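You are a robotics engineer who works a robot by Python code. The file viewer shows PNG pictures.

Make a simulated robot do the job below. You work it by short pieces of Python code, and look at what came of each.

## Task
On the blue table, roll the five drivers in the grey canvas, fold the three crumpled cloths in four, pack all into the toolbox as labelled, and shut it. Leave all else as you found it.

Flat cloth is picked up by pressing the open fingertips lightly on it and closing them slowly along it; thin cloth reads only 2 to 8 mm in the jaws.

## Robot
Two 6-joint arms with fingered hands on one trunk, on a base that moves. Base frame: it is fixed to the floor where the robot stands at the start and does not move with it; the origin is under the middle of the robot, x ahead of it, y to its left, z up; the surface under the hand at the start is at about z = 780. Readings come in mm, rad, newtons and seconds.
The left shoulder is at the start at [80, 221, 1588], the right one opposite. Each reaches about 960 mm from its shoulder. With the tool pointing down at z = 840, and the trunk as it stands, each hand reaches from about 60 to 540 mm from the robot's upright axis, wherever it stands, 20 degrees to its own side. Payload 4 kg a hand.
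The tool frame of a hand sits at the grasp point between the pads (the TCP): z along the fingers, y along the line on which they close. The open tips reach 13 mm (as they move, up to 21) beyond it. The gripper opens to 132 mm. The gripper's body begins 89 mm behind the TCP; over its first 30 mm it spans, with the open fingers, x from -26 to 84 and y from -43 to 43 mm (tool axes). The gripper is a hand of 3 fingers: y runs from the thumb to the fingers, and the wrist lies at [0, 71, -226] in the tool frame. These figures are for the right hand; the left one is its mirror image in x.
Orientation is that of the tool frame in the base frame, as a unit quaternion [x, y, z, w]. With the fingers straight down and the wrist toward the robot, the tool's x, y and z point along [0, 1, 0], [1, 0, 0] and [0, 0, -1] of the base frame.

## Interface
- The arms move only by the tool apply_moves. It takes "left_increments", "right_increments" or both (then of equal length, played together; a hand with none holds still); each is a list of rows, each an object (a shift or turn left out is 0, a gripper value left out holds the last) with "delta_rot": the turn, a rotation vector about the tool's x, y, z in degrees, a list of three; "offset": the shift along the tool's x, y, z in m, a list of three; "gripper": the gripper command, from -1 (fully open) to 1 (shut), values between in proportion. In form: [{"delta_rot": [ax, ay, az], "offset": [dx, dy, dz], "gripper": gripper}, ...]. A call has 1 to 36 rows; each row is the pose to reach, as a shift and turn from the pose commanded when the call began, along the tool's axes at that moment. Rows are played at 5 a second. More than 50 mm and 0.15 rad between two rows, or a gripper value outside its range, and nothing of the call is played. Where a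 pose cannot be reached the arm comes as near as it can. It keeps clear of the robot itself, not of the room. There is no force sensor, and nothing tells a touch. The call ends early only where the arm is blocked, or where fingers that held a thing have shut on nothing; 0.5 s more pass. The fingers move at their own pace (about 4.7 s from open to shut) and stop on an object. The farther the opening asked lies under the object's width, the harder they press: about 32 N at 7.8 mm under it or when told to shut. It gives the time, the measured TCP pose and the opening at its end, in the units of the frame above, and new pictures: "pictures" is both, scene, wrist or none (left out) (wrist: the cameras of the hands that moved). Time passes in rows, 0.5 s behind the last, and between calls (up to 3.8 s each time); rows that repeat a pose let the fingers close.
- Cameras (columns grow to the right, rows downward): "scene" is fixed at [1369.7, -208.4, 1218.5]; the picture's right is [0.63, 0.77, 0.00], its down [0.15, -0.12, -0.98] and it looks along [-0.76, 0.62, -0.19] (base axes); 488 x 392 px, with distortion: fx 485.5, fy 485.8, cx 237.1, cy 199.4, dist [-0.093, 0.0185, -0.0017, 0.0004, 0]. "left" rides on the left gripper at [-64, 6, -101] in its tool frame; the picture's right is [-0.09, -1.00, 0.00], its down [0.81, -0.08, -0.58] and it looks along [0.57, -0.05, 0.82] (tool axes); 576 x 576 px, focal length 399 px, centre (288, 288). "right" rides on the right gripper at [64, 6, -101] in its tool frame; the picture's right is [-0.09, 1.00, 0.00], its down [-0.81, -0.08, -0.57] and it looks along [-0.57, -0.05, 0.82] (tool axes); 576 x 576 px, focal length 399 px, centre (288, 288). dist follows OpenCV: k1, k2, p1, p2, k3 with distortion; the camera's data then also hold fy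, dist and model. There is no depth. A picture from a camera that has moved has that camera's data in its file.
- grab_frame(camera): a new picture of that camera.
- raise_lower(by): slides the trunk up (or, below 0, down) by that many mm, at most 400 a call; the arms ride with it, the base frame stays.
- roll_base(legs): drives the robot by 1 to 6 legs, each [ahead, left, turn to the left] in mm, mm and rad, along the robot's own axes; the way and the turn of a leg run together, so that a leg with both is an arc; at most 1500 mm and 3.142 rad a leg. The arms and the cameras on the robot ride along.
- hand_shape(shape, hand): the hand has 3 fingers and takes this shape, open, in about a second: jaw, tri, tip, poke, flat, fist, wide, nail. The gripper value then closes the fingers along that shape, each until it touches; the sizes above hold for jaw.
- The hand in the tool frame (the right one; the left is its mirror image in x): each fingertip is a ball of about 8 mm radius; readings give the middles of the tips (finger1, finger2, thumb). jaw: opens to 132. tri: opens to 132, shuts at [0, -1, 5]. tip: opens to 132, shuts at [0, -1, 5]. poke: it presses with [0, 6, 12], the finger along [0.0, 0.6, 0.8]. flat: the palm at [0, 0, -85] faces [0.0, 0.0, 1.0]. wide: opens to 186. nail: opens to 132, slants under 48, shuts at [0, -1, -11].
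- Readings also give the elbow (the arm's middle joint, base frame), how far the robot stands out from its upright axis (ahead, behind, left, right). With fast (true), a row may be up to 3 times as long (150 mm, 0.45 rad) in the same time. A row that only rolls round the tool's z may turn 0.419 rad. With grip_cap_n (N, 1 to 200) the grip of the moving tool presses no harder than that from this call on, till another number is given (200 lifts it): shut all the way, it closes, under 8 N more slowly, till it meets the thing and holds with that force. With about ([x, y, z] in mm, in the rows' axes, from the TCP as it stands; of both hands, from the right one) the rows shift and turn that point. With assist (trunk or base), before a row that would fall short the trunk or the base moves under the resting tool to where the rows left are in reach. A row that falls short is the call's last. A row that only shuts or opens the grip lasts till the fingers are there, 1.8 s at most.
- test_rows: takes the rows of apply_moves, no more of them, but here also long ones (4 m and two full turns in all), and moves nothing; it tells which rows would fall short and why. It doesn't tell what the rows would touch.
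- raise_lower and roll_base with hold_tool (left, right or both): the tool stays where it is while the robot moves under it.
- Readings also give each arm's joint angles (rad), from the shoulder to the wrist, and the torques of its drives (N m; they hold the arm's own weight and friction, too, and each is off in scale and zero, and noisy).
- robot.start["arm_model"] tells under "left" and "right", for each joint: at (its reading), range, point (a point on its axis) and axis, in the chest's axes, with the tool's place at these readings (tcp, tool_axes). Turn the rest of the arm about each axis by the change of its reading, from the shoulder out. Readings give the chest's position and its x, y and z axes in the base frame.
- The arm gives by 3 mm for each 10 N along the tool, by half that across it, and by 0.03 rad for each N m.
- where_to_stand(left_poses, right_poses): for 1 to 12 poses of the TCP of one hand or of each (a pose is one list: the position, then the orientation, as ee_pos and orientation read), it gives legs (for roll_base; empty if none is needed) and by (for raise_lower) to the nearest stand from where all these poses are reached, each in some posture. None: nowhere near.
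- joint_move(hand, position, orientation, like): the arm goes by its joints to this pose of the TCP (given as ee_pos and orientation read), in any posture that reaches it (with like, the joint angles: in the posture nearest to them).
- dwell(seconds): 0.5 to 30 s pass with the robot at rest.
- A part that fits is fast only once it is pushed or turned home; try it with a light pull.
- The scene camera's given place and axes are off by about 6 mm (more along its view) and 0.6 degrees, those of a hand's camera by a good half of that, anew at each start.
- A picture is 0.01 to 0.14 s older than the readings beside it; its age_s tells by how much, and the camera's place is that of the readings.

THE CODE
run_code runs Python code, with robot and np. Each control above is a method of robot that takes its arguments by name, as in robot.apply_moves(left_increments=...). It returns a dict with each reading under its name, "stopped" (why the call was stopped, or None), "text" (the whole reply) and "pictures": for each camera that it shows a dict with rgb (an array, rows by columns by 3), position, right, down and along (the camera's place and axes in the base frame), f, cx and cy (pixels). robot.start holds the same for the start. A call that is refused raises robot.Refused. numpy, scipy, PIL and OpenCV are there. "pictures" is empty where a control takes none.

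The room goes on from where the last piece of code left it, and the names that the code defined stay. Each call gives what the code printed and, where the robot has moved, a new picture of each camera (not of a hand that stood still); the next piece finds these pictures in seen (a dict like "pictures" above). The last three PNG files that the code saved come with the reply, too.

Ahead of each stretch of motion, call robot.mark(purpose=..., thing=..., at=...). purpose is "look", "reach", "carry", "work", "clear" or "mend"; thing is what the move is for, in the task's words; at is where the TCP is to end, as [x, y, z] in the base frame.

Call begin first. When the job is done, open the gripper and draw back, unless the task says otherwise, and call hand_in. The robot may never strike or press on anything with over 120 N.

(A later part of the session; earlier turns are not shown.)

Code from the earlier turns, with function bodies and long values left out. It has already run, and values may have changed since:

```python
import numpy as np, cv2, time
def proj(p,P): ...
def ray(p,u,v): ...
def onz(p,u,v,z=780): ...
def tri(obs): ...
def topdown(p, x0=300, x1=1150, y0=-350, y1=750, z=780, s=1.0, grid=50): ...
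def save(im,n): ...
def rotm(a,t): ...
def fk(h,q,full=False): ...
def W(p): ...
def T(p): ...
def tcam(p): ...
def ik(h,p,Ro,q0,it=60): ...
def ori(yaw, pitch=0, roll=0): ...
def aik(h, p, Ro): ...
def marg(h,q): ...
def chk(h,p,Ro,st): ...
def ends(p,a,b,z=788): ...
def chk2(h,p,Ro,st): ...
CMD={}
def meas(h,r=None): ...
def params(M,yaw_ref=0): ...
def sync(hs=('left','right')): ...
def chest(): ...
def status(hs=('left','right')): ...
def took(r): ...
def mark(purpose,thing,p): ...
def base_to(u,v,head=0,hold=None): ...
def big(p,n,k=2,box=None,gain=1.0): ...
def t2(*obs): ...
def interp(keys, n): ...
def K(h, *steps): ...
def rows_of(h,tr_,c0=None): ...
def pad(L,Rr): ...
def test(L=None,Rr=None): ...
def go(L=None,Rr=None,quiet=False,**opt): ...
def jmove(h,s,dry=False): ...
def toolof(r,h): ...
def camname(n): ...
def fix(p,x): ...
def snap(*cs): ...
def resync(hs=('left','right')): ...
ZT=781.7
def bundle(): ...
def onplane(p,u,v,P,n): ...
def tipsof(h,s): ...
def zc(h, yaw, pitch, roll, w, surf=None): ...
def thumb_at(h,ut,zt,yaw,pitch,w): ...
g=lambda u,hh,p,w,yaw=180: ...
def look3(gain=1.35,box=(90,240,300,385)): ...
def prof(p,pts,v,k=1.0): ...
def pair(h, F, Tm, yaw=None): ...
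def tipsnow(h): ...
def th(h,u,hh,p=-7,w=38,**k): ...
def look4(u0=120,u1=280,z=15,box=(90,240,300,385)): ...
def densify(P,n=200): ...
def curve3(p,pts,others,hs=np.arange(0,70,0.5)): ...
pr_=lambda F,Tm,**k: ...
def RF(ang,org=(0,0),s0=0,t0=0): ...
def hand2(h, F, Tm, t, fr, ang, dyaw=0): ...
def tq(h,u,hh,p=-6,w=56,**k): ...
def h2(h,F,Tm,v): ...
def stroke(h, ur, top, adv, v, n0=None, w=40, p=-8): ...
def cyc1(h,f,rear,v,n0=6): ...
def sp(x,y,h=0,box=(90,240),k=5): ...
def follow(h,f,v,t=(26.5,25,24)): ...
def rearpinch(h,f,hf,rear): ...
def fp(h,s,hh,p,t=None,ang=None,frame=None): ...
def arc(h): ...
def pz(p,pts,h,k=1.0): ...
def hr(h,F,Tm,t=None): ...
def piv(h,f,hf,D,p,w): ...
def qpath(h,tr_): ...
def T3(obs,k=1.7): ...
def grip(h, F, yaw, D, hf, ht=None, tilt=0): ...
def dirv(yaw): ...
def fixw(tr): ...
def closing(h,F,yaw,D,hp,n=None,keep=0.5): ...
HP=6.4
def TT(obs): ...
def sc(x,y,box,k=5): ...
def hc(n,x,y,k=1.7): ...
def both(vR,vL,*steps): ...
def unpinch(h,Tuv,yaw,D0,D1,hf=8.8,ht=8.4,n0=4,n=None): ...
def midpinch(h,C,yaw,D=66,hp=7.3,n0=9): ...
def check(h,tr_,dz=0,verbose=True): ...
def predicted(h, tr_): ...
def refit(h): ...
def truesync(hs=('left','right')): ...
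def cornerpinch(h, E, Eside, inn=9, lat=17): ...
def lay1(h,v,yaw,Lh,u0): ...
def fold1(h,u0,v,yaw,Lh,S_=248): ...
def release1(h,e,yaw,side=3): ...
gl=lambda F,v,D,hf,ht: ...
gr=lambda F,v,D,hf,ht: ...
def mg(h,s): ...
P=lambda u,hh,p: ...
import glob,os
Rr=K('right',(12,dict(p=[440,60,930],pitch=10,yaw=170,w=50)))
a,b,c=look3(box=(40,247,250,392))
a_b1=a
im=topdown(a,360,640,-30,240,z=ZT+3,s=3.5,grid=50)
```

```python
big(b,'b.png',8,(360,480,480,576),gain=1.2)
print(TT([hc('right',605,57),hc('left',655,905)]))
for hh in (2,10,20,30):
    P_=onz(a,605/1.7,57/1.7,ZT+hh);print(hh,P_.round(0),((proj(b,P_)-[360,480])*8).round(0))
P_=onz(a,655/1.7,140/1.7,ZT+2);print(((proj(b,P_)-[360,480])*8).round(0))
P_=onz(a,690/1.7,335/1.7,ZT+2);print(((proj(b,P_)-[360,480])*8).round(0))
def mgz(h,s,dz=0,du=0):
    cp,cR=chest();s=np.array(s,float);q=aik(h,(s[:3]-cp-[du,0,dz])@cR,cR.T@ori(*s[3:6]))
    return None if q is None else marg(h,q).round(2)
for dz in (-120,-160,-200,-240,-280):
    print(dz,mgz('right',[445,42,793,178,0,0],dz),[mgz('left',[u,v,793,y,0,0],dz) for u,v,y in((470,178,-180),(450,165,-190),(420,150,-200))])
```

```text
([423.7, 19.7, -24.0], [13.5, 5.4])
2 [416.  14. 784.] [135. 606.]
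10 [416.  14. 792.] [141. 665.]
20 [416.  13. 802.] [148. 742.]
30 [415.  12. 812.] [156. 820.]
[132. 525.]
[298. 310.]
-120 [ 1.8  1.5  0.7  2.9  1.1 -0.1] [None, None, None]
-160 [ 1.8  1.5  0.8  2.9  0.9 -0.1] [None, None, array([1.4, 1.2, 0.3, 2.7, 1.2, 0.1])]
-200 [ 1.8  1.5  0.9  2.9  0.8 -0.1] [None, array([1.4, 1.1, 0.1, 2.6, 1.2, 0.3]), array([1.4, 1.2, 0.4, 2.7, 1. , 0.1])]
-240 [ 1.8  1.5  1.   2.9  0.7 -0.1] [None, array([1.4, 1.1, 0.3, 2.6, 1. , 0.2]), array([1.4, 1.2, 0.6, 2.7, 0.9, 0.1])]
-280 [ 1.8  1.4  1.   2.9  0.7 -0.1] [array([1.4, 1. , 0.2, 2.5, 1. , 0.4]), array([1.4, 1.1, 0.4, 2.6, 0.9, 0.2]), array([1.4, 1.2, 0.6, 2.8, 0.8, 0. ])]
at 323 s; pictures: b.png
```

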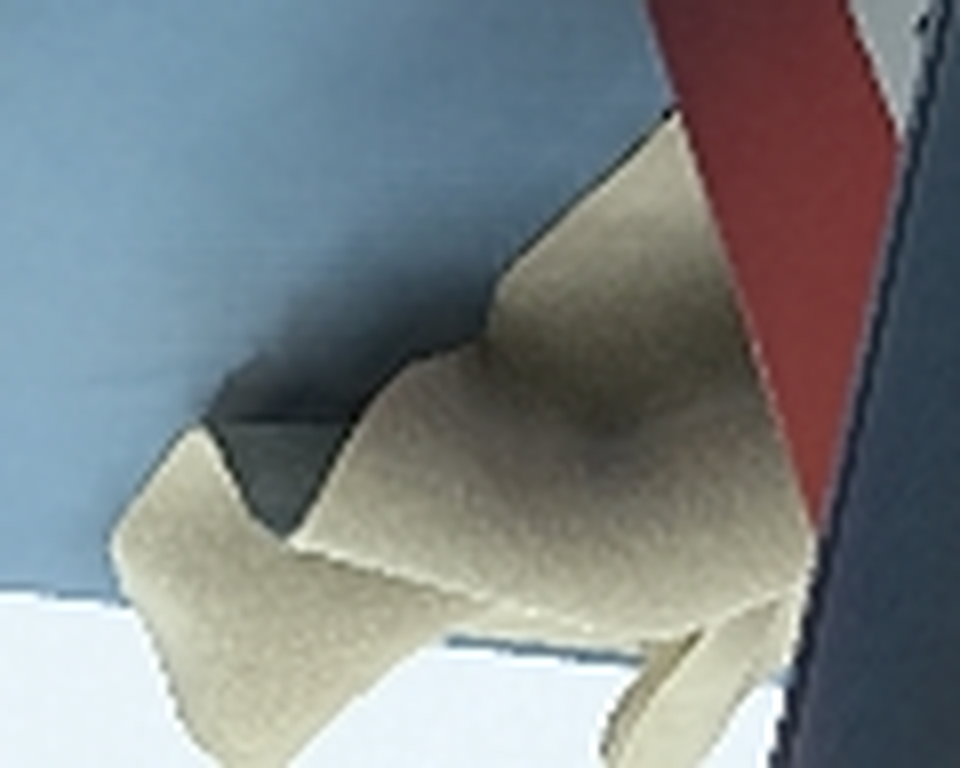

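```python
F=np.array([414,37.]);yw=170
g0=grip('right',F,yw,64,62)
Rr=K('right',(10,g0))
L=K('left',(10,dict(p=[335,270,915],yaw=-185,pitch=0,w=48)))
print(check('left',L),check('right',Rr))
for dz in (-120,-240): print(mgz('left',L[-1][:6],dz),mgz('right',Rr[-1][:6],dz))
print(mgz('right',[445,32,793,170,0,0],-240))
```

```text
left: 10 rows, step 34 mm 0.034 rad, margin 0.18, dq 0.09, elbow v 501, bad []
right: 10 rows, step 11 mm 0.025 rad, margin 0.08, dq 0.07, elbow v 64, bad []
True True
[1.4 1.6 1.  2.6 0.6 0.2] [1.8 1.5 0.8 2.8 0.9 0. ]
[1.4 1.5 0.9 2.6 0.3 0.1] [ 1.8  1.4  1.   2.8  0.6 -0. ]
[1.8 1.5 1.  2.8 0.7 0. ]
at 323 s; pictures: none, as the robot has not moved
```

```python
F=np.array([413,39.]);yw=168
Rr=K('right',(10,grip('right',F,yw,64,62)))
mark('reach','beige cloth',Rr[-1])
go(L,Rr)
r=took(robot.raise_lower(by=-230,hold_tool='both'))
print(r['stopped']);status(['left','right'])
a,b,c=look3(box=(40,247,250,392))
```

```text
left: 10 rows, step 34 mm 0.034 rad, margin 0.18, dq 0.09, elbow v 501, bad []
right: 10 rows, step 11 mm 0.025 rad, margin 0.11, dq 0.07, elbow v 64, bad []
left: at [335.  269.2 914.2] ang [-185.    -0.2    0. ] err [-0.  -0.8 -0.8] [-0.  -0.2  0. ] w 49.0 (cmd 48) tips [[-11.8, 33.2, 5.2], [12.2, 32.5, 6.2], [0.1, -32.9, 4.6]]
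    q [-0.438, 0.431, 0.0, 1.363, -0.246, -1.14, -2.763] tq [-2.21, 24.09, 0.5, 10.41, -0.18, 0.47, 0.07]
right: at [444.1  31.9 847. ] ang [168.2  -0.8  -0. ] err [ 0.1 -0.6 -1.1] [ 0.2  0.  -0.2] w 47.9 (cmd 48) tips [[12.9, 32.4, 4.9], [-11.8, 32.6, 5.1], [0.3, -33.0, 3.7]]
    q [0.023, 0.665, 0.0, 0.782, -0.169, -0.775, -2.88] tq [-0.3, 16.38, -0.71, 6.17, 0.05, 0.16, 0.02]
t 325.9 chest [-296.4  280.9 1427.7] stopped None
None
left: at [335.5 269.8 915.4] ang [-185.2   -0.2    0. ] err [ 0.5 -0.2  0.4] [-0.2 -0.2  0. ] w 49.0 (cmd 48) tips [[-11.8, 33.2, 5.2], [12.2, 32.5, 6.2], [0.1, -32.9, 4.6]]
    q [-0.438, 0.672, 0.0, 1.679, -0.223, -1.679, -2.894] tq [-2.26, 27.88, 0.08, 7.98, -0.14, 0.42, 0.02]
right: at [443.2  32.3 848.2] ang [168.2  -0.8  -0. ] err [-0.8 -0.2  0.1] [ 0.2  0.  -0.2] w 47.9 (cmd 48) tips [[12.9, 32.4, 4.9], [-11.8, 32.6, 5.1], [0.3, -33.0, 3.7]]
    q [0.023, 0.726, 0.0, 1.353, -0.12, -1.401, -2.981] tq [0.64, 16.32, -0.94, 5.86, -0.05, 0.28, -0.16]
t 329.7 chest [-296.7  281.  1199.8] stopped None
at 330 s; pictures: scene, right, left, a.png, b.png, c.png
```

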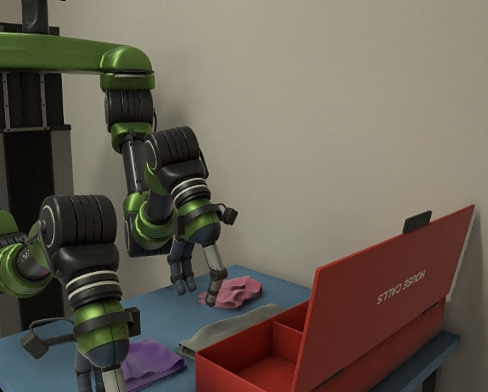

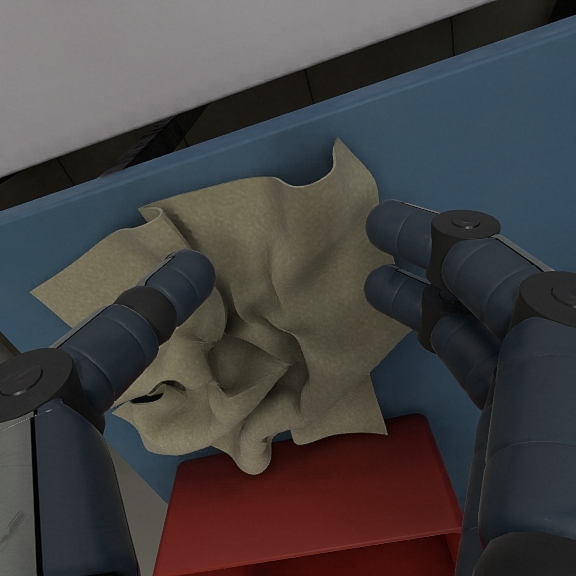

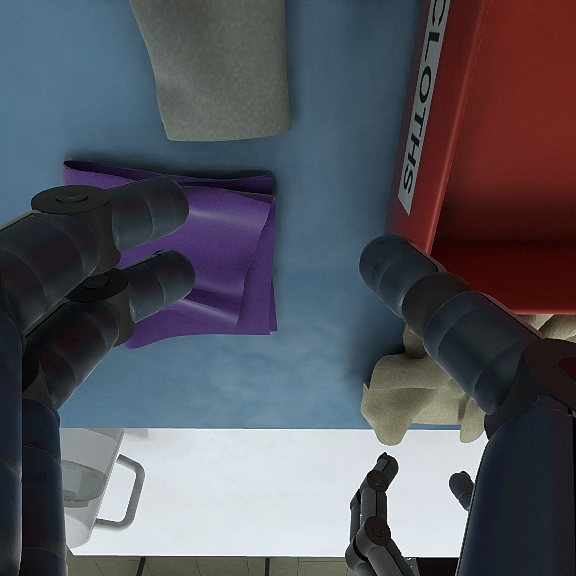

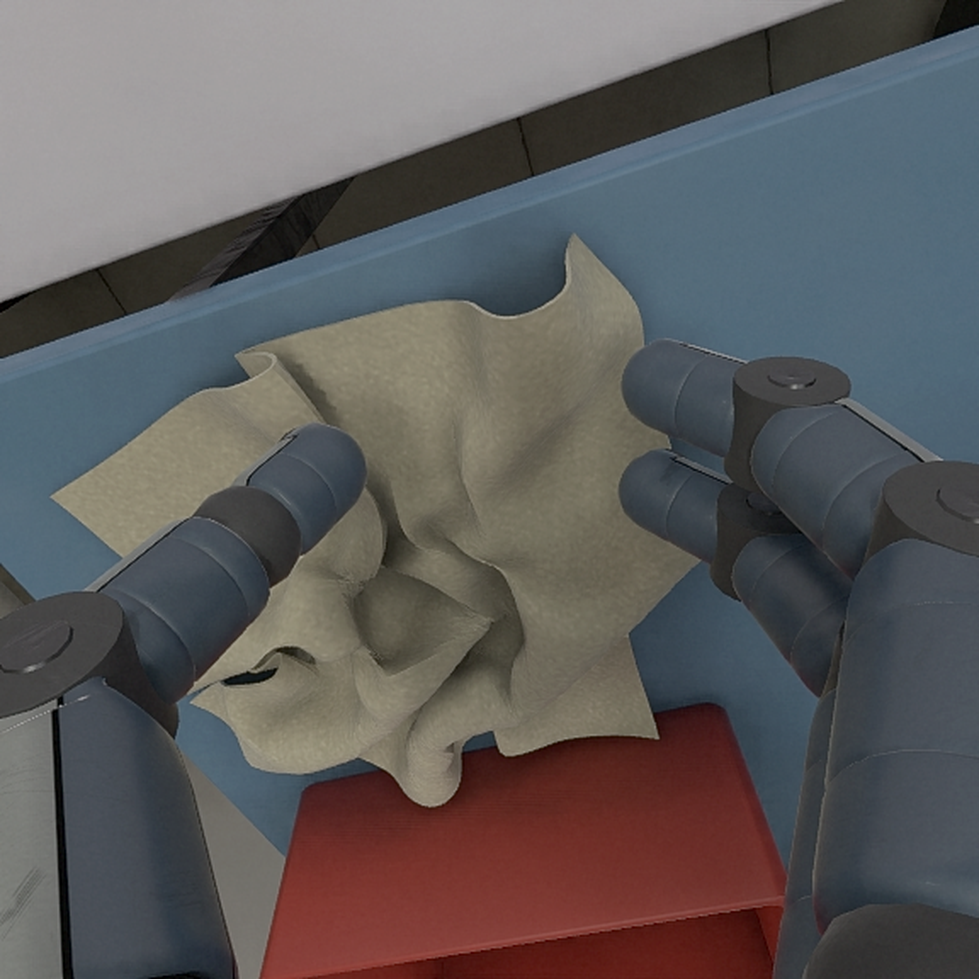

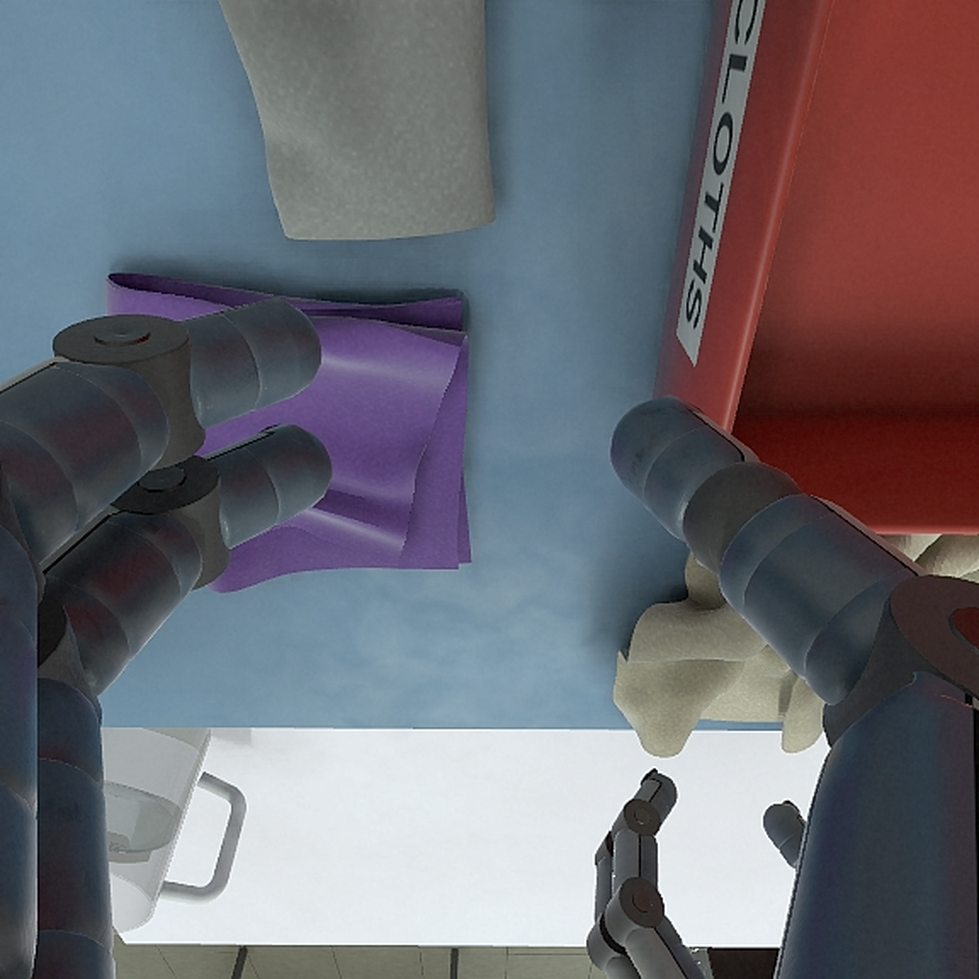

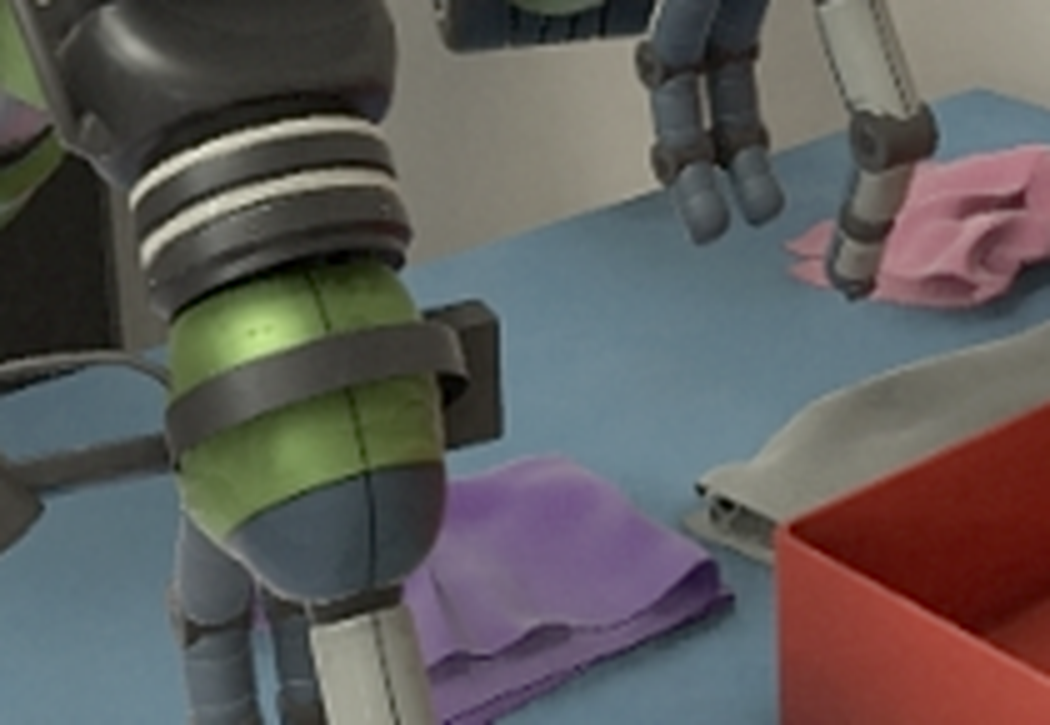

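```python
def st2(p1,x1,y1,p2,x2,y2,k=1.7): return TT([(p1,x1/k,y1/k),(p2,x2/k,y2/k)])
print('tip',st2(a_b1,605,57,a,574,233))
print('crest',st2(a_b1,560,106,a,520,316),TT([hc('right',520,316),hc('left',665,755)]))
print('foot',st2(a_b1,515,110,a,468,301))
print('near edge',st2(a_b1,655,135,a,641,320))
print('left corner',st2(a_b1,648,545,a,659,739),st2(a_b1,514,543,a,500,755),st2(a_b1,628,405,a,627,633))
print('pleat',st2(a_b1,338,148,a,234,354),st2(a_b1,366,141,a,272,355), 'far',st2(a_b1,192,262,a,51,496))
big(a,'a.png',4,(200,110,420,330),gain=1.5)
a_b2=a
```

```text
tip ([416.5, 14.6, -0.6], [0.3, 0.3])
crest ([431.9, 21.8, 21.7], [3.5, 4.4]) ([431.2, 20.7, 24.4], [6.1, 2.6])
foot ([445.8, 20.9, 5.1], [0.5, 0.6])
near edge ([405.1, 38.8, 4.9], [0.5, 0.6])
left corner ([428.9, 200.4, 14.3], [0.2, 0.2]) ([489.4, 192.7, 12.8], [0.1, 0.1]) ([427.2, 117.0, 34.2], [3.6, 4.3])
pleat ([510.0, 17.5, -0.5], [0.3, 0.4]) ([494.5, 16.6, 13.0], [0.7, 0.9]) far ([585.3, 41.3, 0.3], [0.3, 0.5])
at 330 s; pictures: a.png
```

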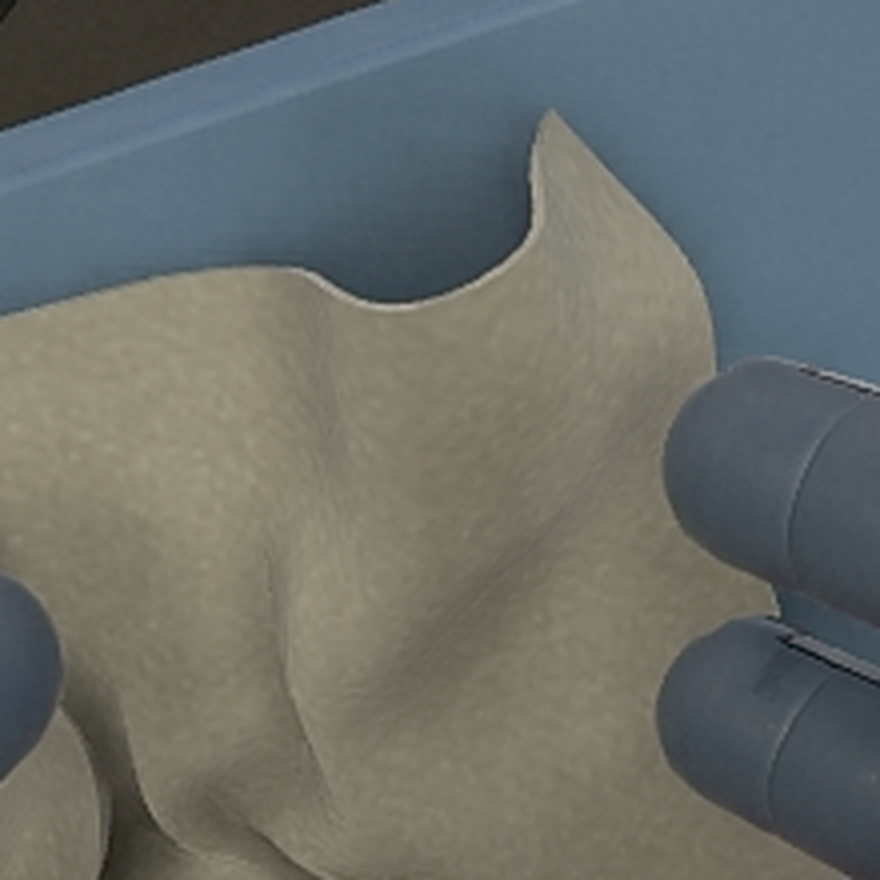

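```python
F=np.array([412.5,38.]);yw=168;D=57
Rr=fixw(K('right',(3,grip('right',F-[3,0],yw,D+3,24)),(3,grip('right',F,yw,D,HP,HP-0.5)),(1,{}),*closing('right',F,yw,D,HP)))
print(check('right',Rr))
mark('reach','beige cloth',Rr[-1])
go(None,Rr,grip_cap_n=25)
print(tipsnow('right'))
a,b,c=look3(box=(40,247,250,392))
```

```text
right: 17 rows, step 15 mm 0.005 rad, margin 0.03, dq 0.03, elbow v 53, bad []
True
right: 17 rows, step 15 mm 0.005 rad, margin 0.03, dq 0.03, elbow v 53, bad []
right: at [439.1  32.  792.5] ang [168.2  -2.7   0.3] err [-1.1 -0.1  0.1] [ 0.2 -0.2 -0.2] w 8.0 (cmd 0) tips [[11.8, 7.6, 3.3], [-12.2, 6.8, 3.5], [0.1, -5.6, -0.2]]
    q [0.026, 0.682, 0.0, 1.265, -0.117, -1.302, -2.969] tq [0.11, 16.19, -0.18, 6.73, 0.12, 0.22, -0.01]
t 333.9 chest [-297.1  281.1 1199.9] stopped None
[[429.1, 22.0, 7.9], [434.8, 45.4, 7.6], [444.5, 30.8, 10.7]]
at 334 s; pictures: scene, right, a.png, b.png, c.png
```

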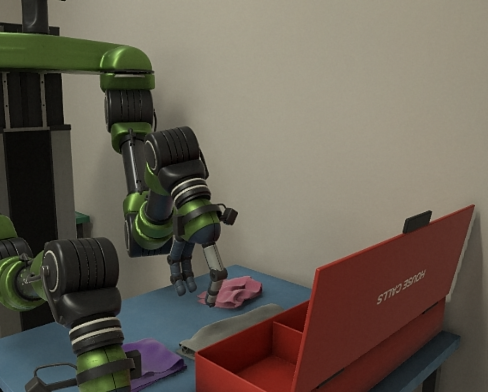

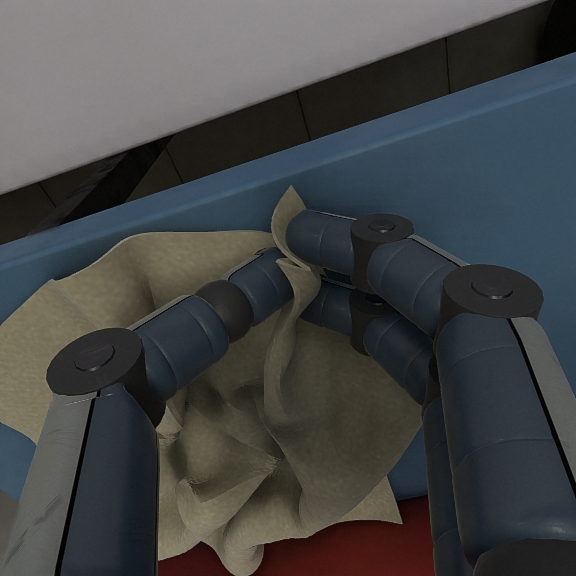

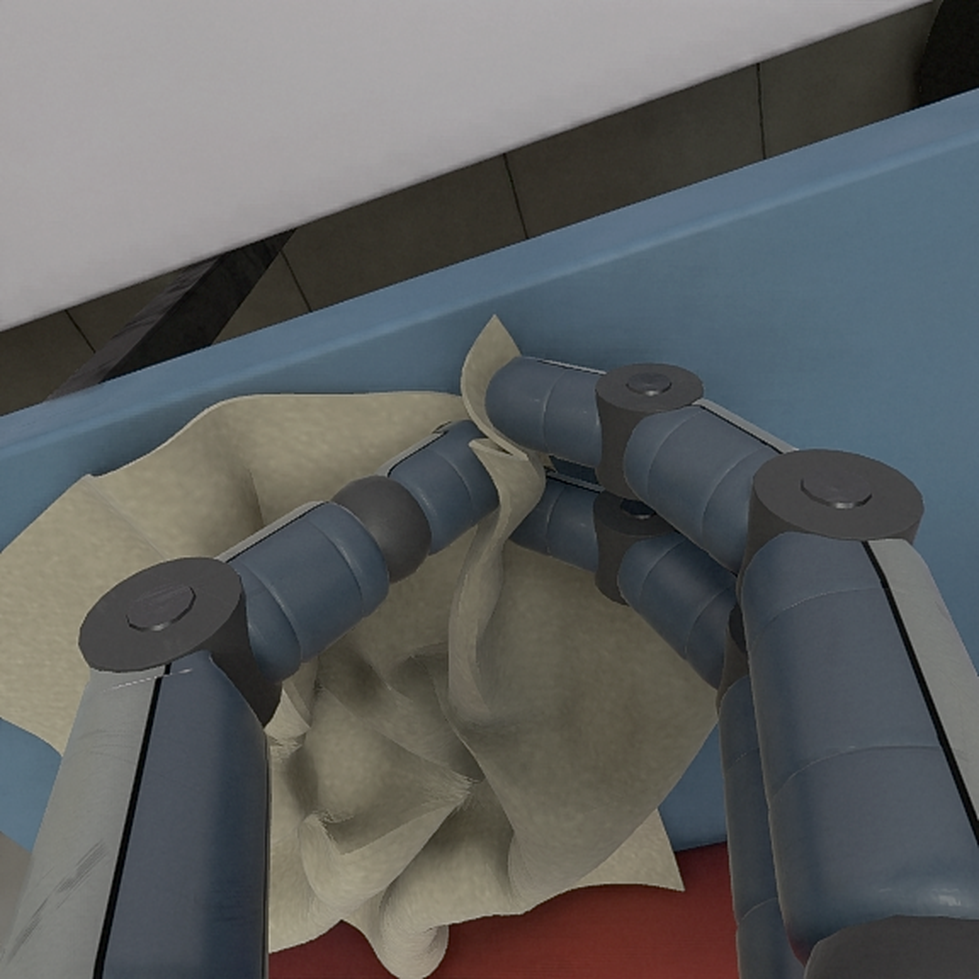

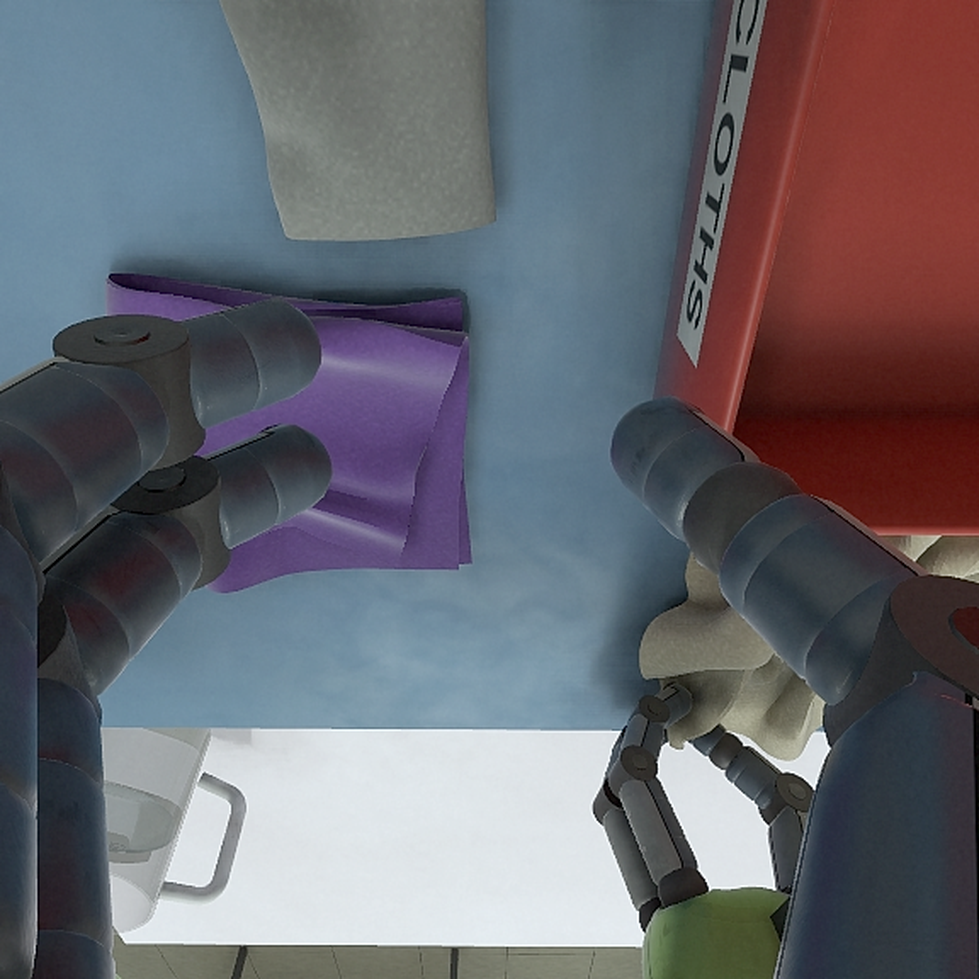

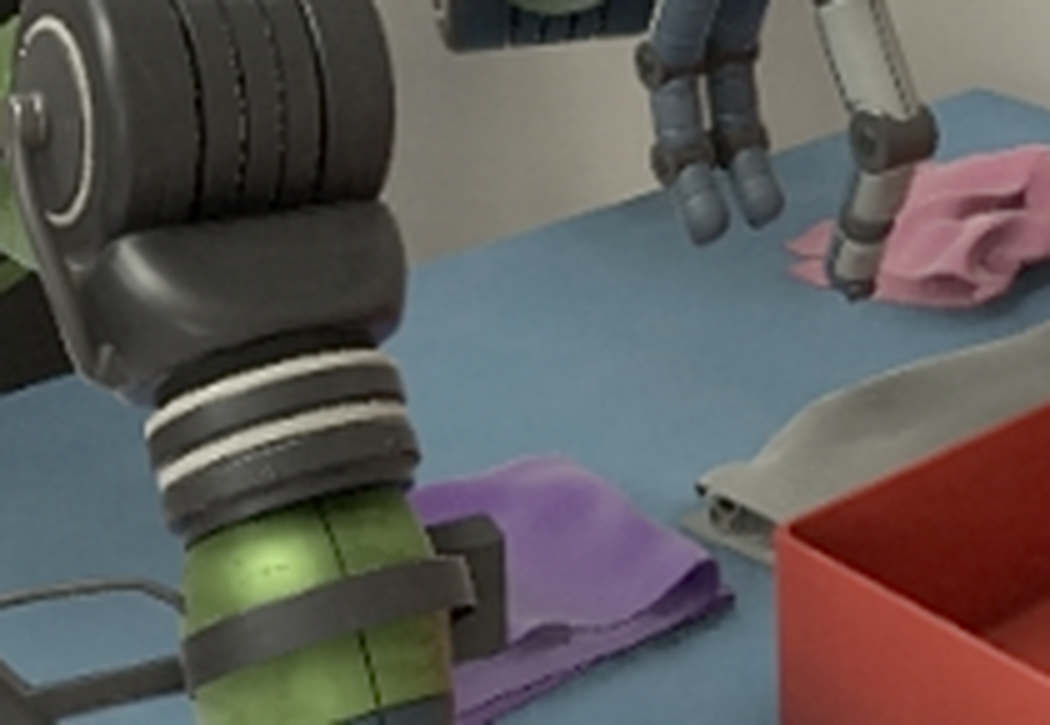

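```python
Rr=K('right',(3,dict(p=[430,22,825],yaw=166,pitch=0,roll=0)),(7,dict(p=[385,-45,850],yaw=157)))
print(check('right',Rr))
mark('work','beige cloth',Rr[-1])
go(None,Rr)
a,b,c=look3(box=(40,247,250,392))
```

```text
right: 10 rows, step 15 mm 0.028 rad, margin 0.04, dq 0.06, elbow v 52, bad []
True
right: 10 rows, step 15 mm 0.028 rad, margin 0.04, dq 0.06, elbow v 52, bad []
right: at [384.6 -45.  850.1] ang [157.3  -0.2   0.3] err [-0.4  0.   0.1] [ 0.3 -0.2  0.3] w 7.8 (cmd 0) tips [[11.8, 7.6, 3.3], [-12.2, 6.8, 3.5], [0.1, -5.6, -0.2]]
    q [0.145, 0.599, 0.0, 1.59, -0.157, -1.508, -2.936] tq [1.57, 15.12, 0.19, 6.32, 0.05, 0.16, -0.11]
t 336.3 chest [-297.1  280.7 1199.9] stopped None
at 337 s; pictures: scene, right, a.png, b.png, c.png
```

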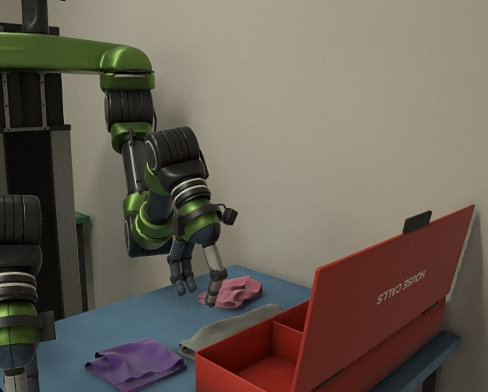

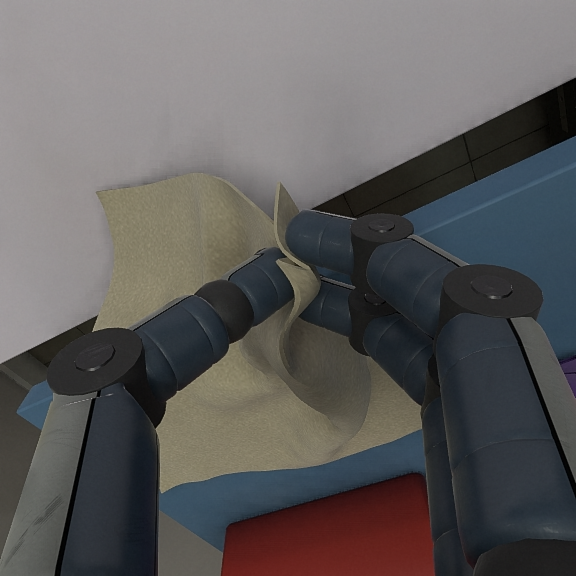

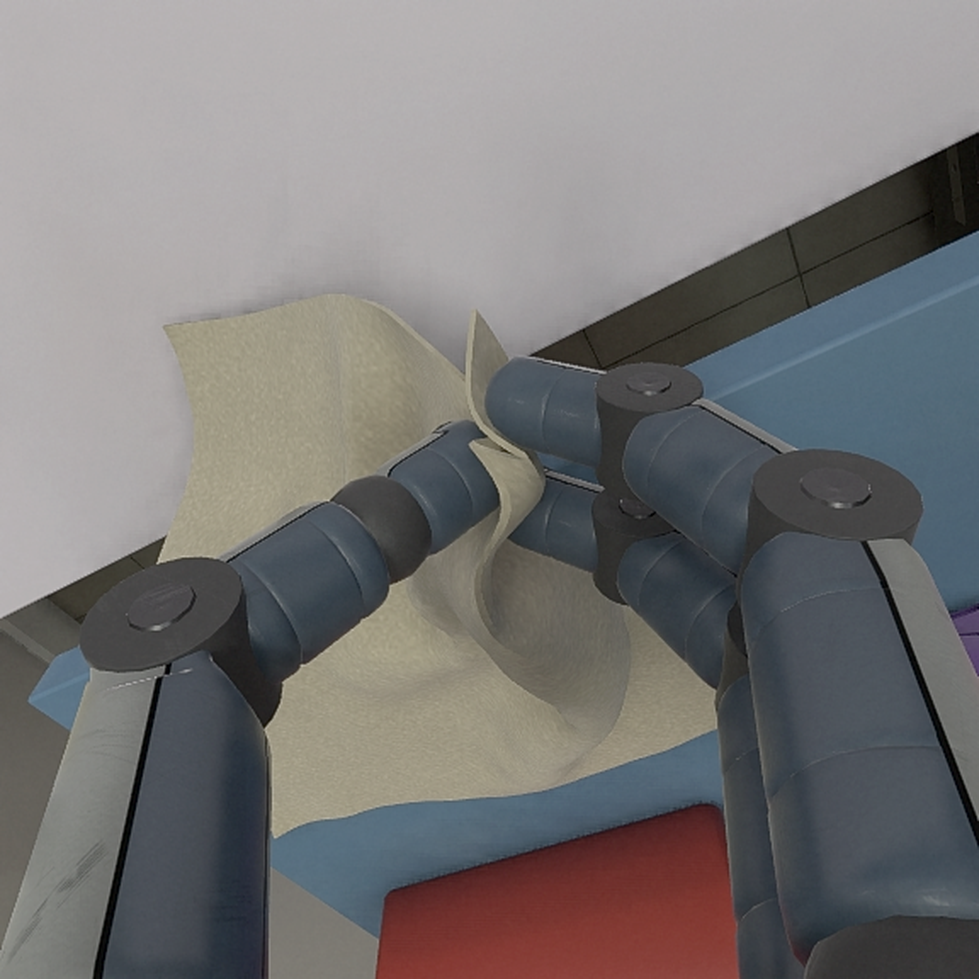

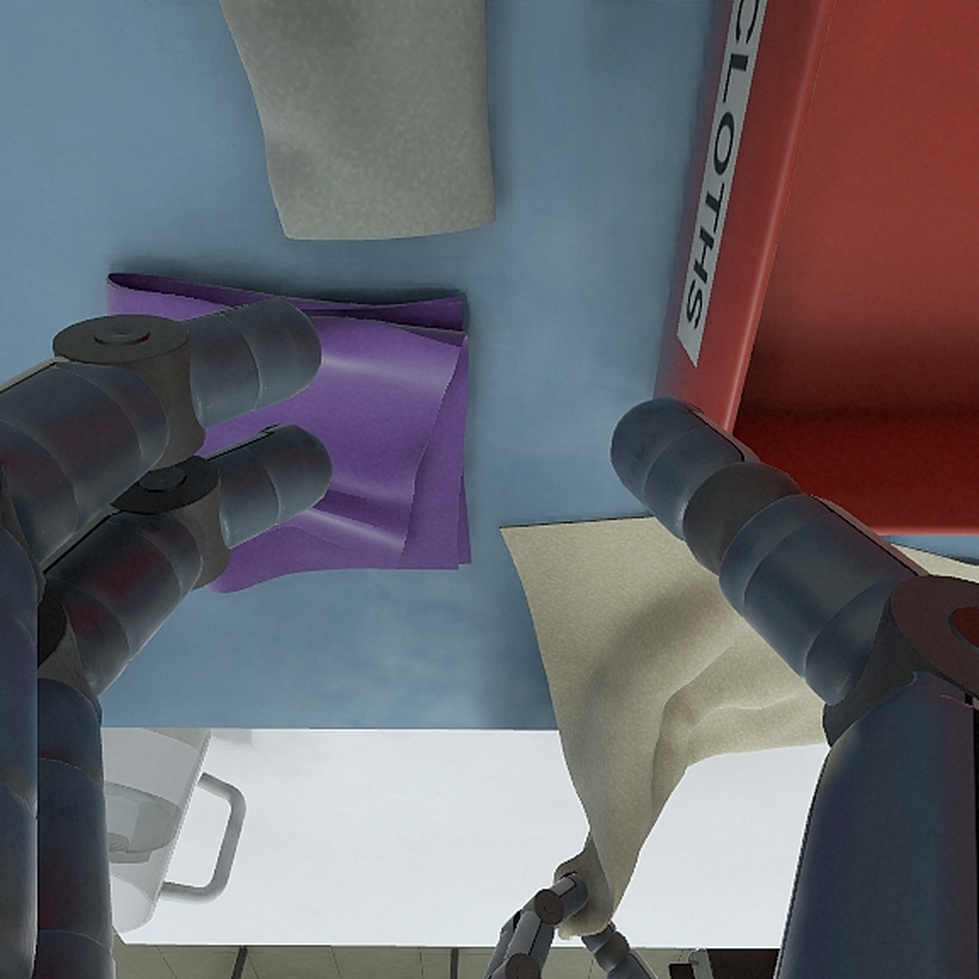

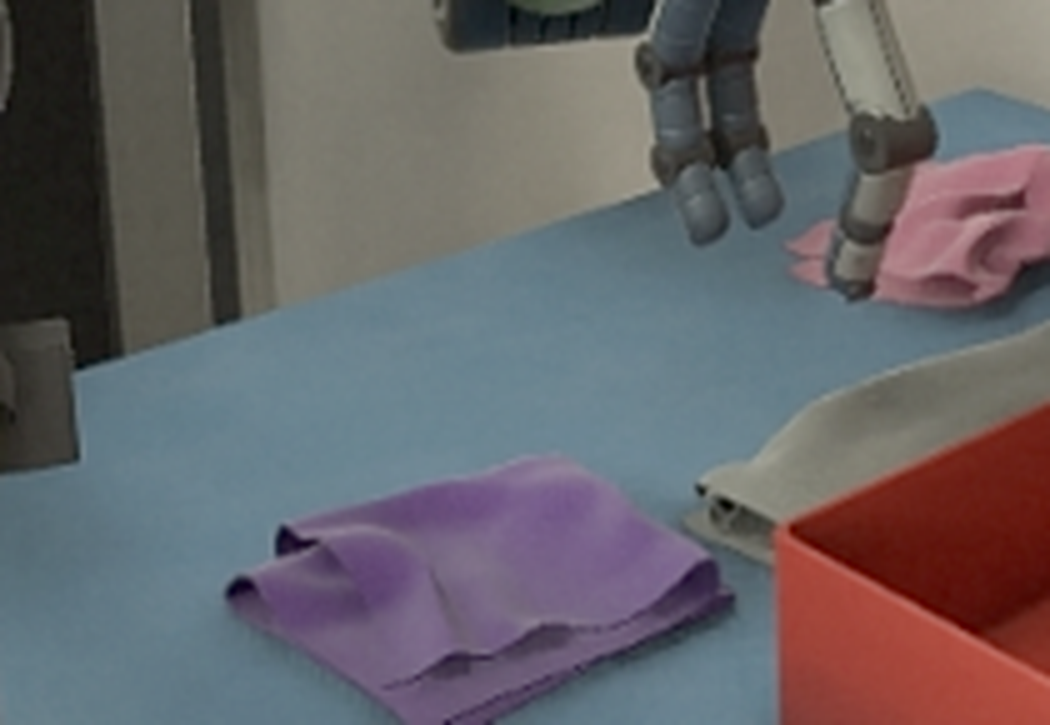

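```python
E=pz(b,[(500,527),(655,517),(535,600),(555,720),(900,548)],1.5,1.7);print(E)
print(pz(a,[(715,731),(560,787),(400,803),(272,838),(163,325)],1.5,1.7))
Fl,yl=cornerpinch('left',E[0],E[1]);print(Fl,yl)
print(mgz('left',[Fl[0]+31,Fl[1],793,yl,0,0]))
```

```text
[[343.0, 150.0], [408.0, 156.0], [360.0, 107.0], [374.0, 19.0], [518.0, 140.0]]
[[385.0, 151.0], [458.0, 157.0], [527.0, 133.0], [596.0, 129.0], [459.0, -87.0]]
[353.5 133.9] -174.72610404264825
[1.3 1.3 0.6 2.4 0.8 0.6]
at 337 s; pictures: none, as the robot has not moved
```

```python
D=62;Fl=np.array([353.,134.]);yl=-175
L=fixw(K('left',(7,grip('left',Fl,yl,D+4,45)),(3,grip('left',Fl,yl,D,HP,HP-0.5)),(1,{}),*closing('left',Fl,yl,D,HP)))
Rr=K('right',(7,dict(p=[385,-35,842],yaw=158)))
print(check('left',L),check('right',Rr))
mark('reach','beige cloth',L[-1])
go(L,Rr,grip_cap_n=25)
print(tipsnow('left'))
a,b,c=look3(box=(40,247,250,392))
```

```text
left: 22 rows, step 31 mm 0.034 rad, margin 0.15, dq 0.14, elbow v 384, bad []
right: 7 rows, step 2 mm 0.003 rad, margin 0.08, dq 0.00, elbow v 29, bad []
True True
left: 22 rows, step 31 mm 0.034 rad, margin 0.15, dq 0.14, elbow v 384, bad []
right: 22 rows, step 2 mm 0.003 rad, margin 0.08, dq 0.00, elbow v 29, bad []
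left: at [383.9 135.4 792.9] ang [-175.1   -2.5   -0.4] err [ 0.2 -1.3  0.5] [-0.1 -0.  -0.2] w 9.9 (cmd 0) tips [[-12.1, 7.4, 2.1], [12.6, 7.4, 2.1], [0.6, -5.7, -0.1]]
    q [-0.6, 0.881, 0.0, 0.897, -0.415, -1.264, -2.431] tq [-2.06, 29.67, 0.25, 7.86, -0.36, 0.16, 0.02]
right: at [384.2 -35.1 841.8] ang [158.   -0.1   0.2] err [-0.8 -0.1 -0.2] [ 0.  -0.1  0.2] w 7.8 (cmd 0) tips [[11.8, 7.6, 3.3], [-12.2, 6.8, 3.5], [0.1, -5.6, -0.2]]
    q [0.127, 0.583, 0.0, 1.59, -0.164, -1.491, -2.929] tq [-0.26, 15.14, -0.03, 6.05, -0.02, 0.31, -0.09]
t 341.3 chest [-297.4  280.3 1200. ] stopped None
[[375.4, 146.8, 9.4], [377.5, 122.2, 9.5], [389.6, 135.3, 11.0]]
at 341 s; pictures: scene, right, left, a.png, b.png, c.png
```

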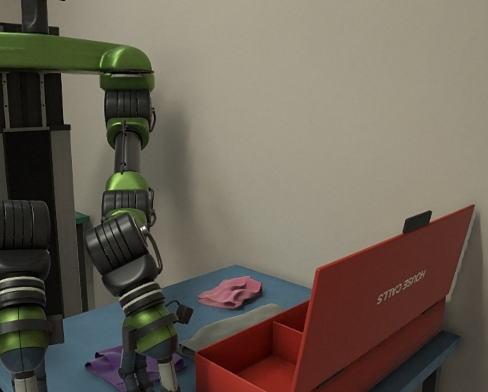

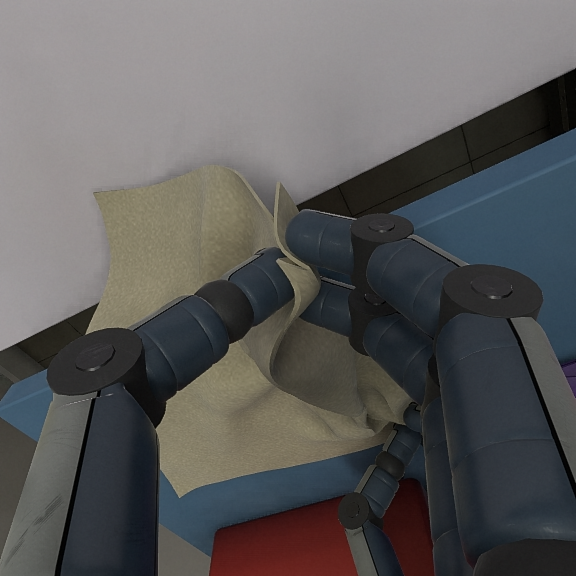

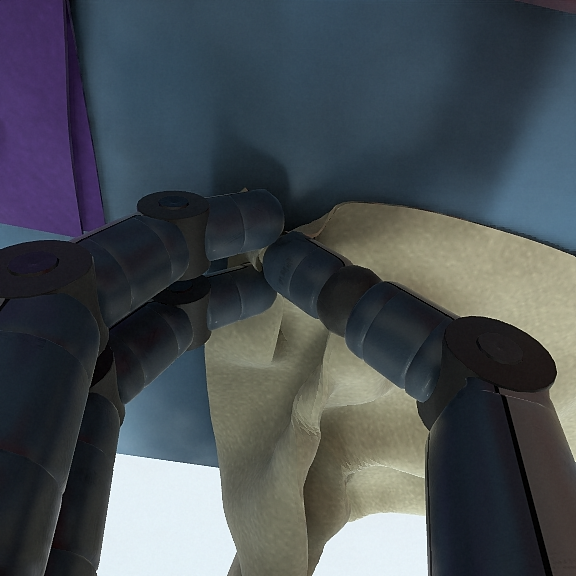

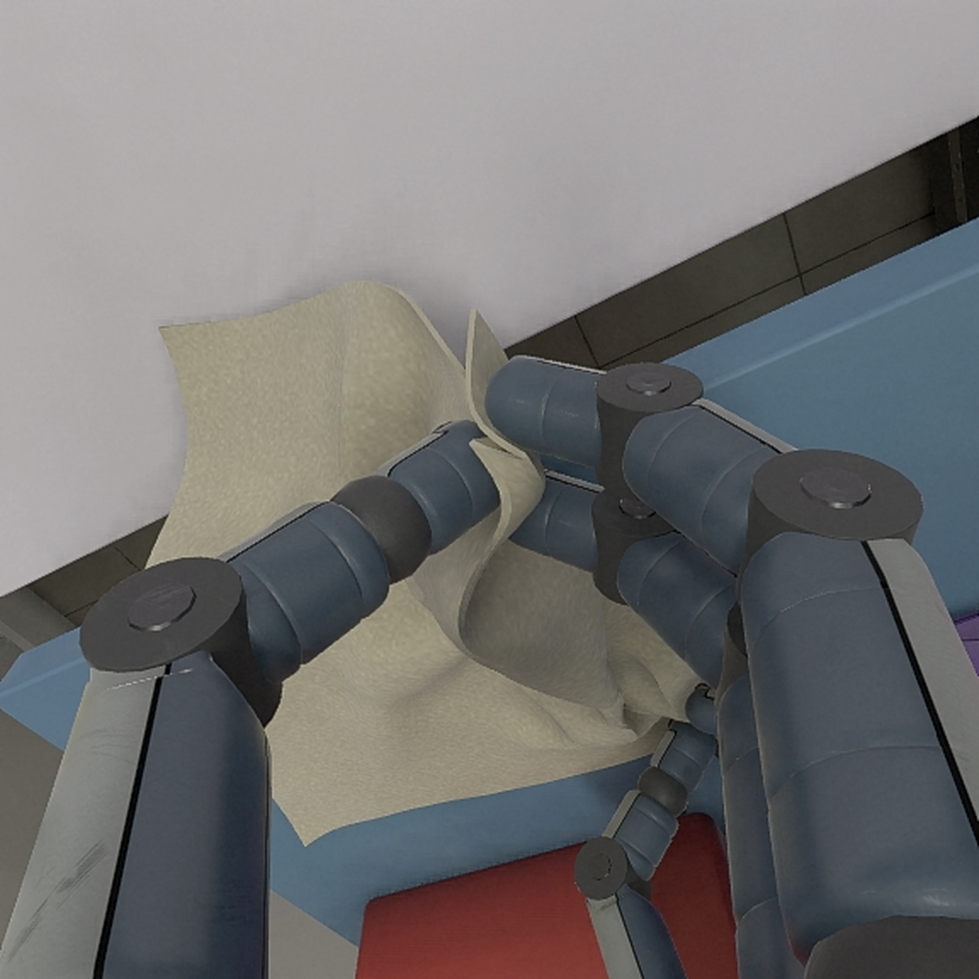

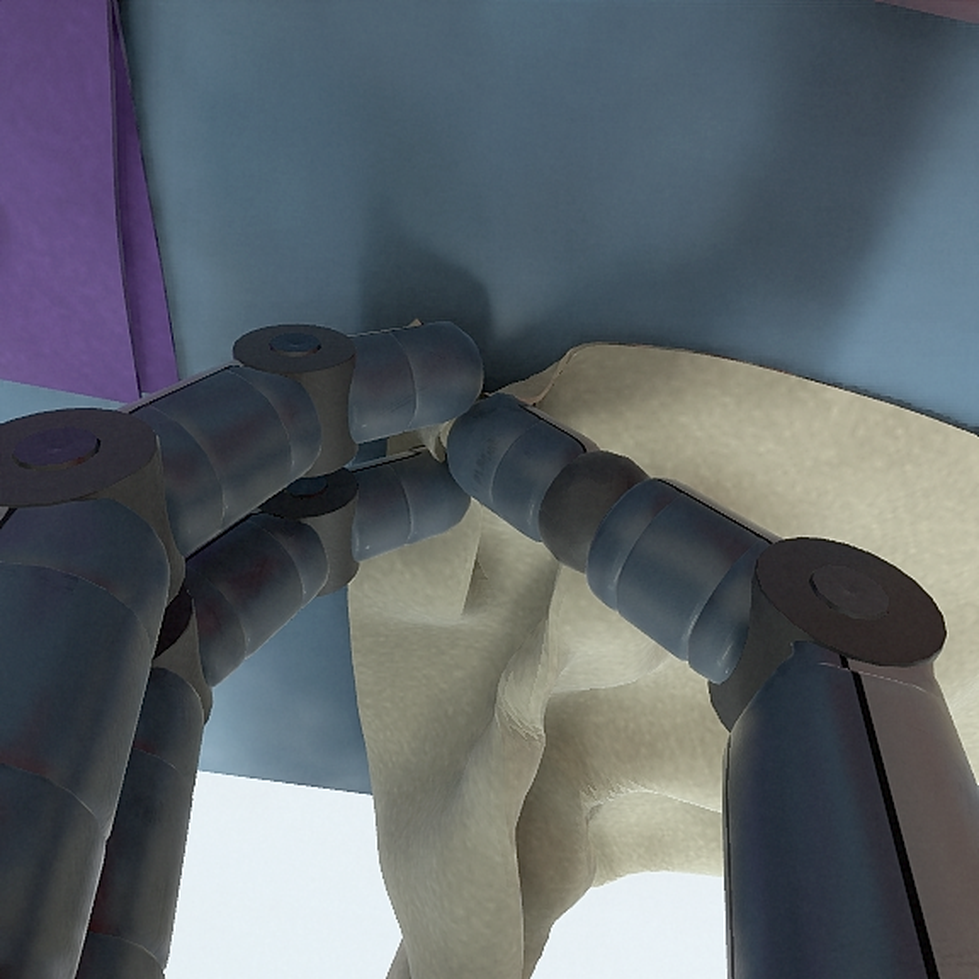

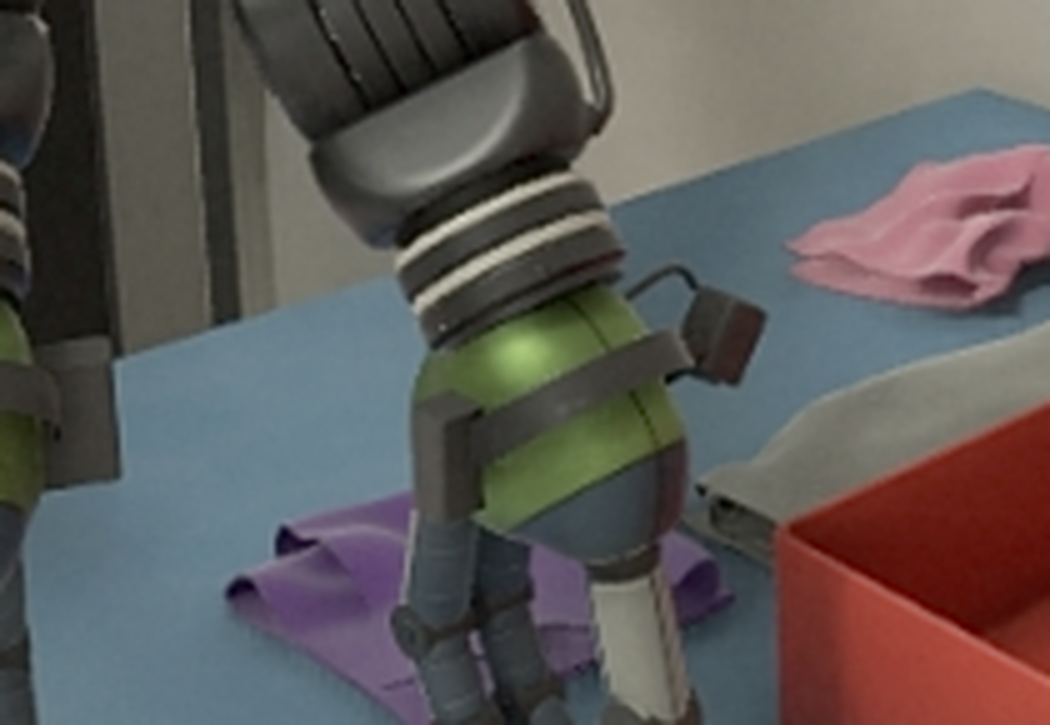

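```python
big(b,'b.png',6,(200,170,370,340),gain=2.0)
big(a,'a.png',7,(330,350,460,480),gain=1.7)
```

```text
at 341 s; pictures: b.png, a.png
```

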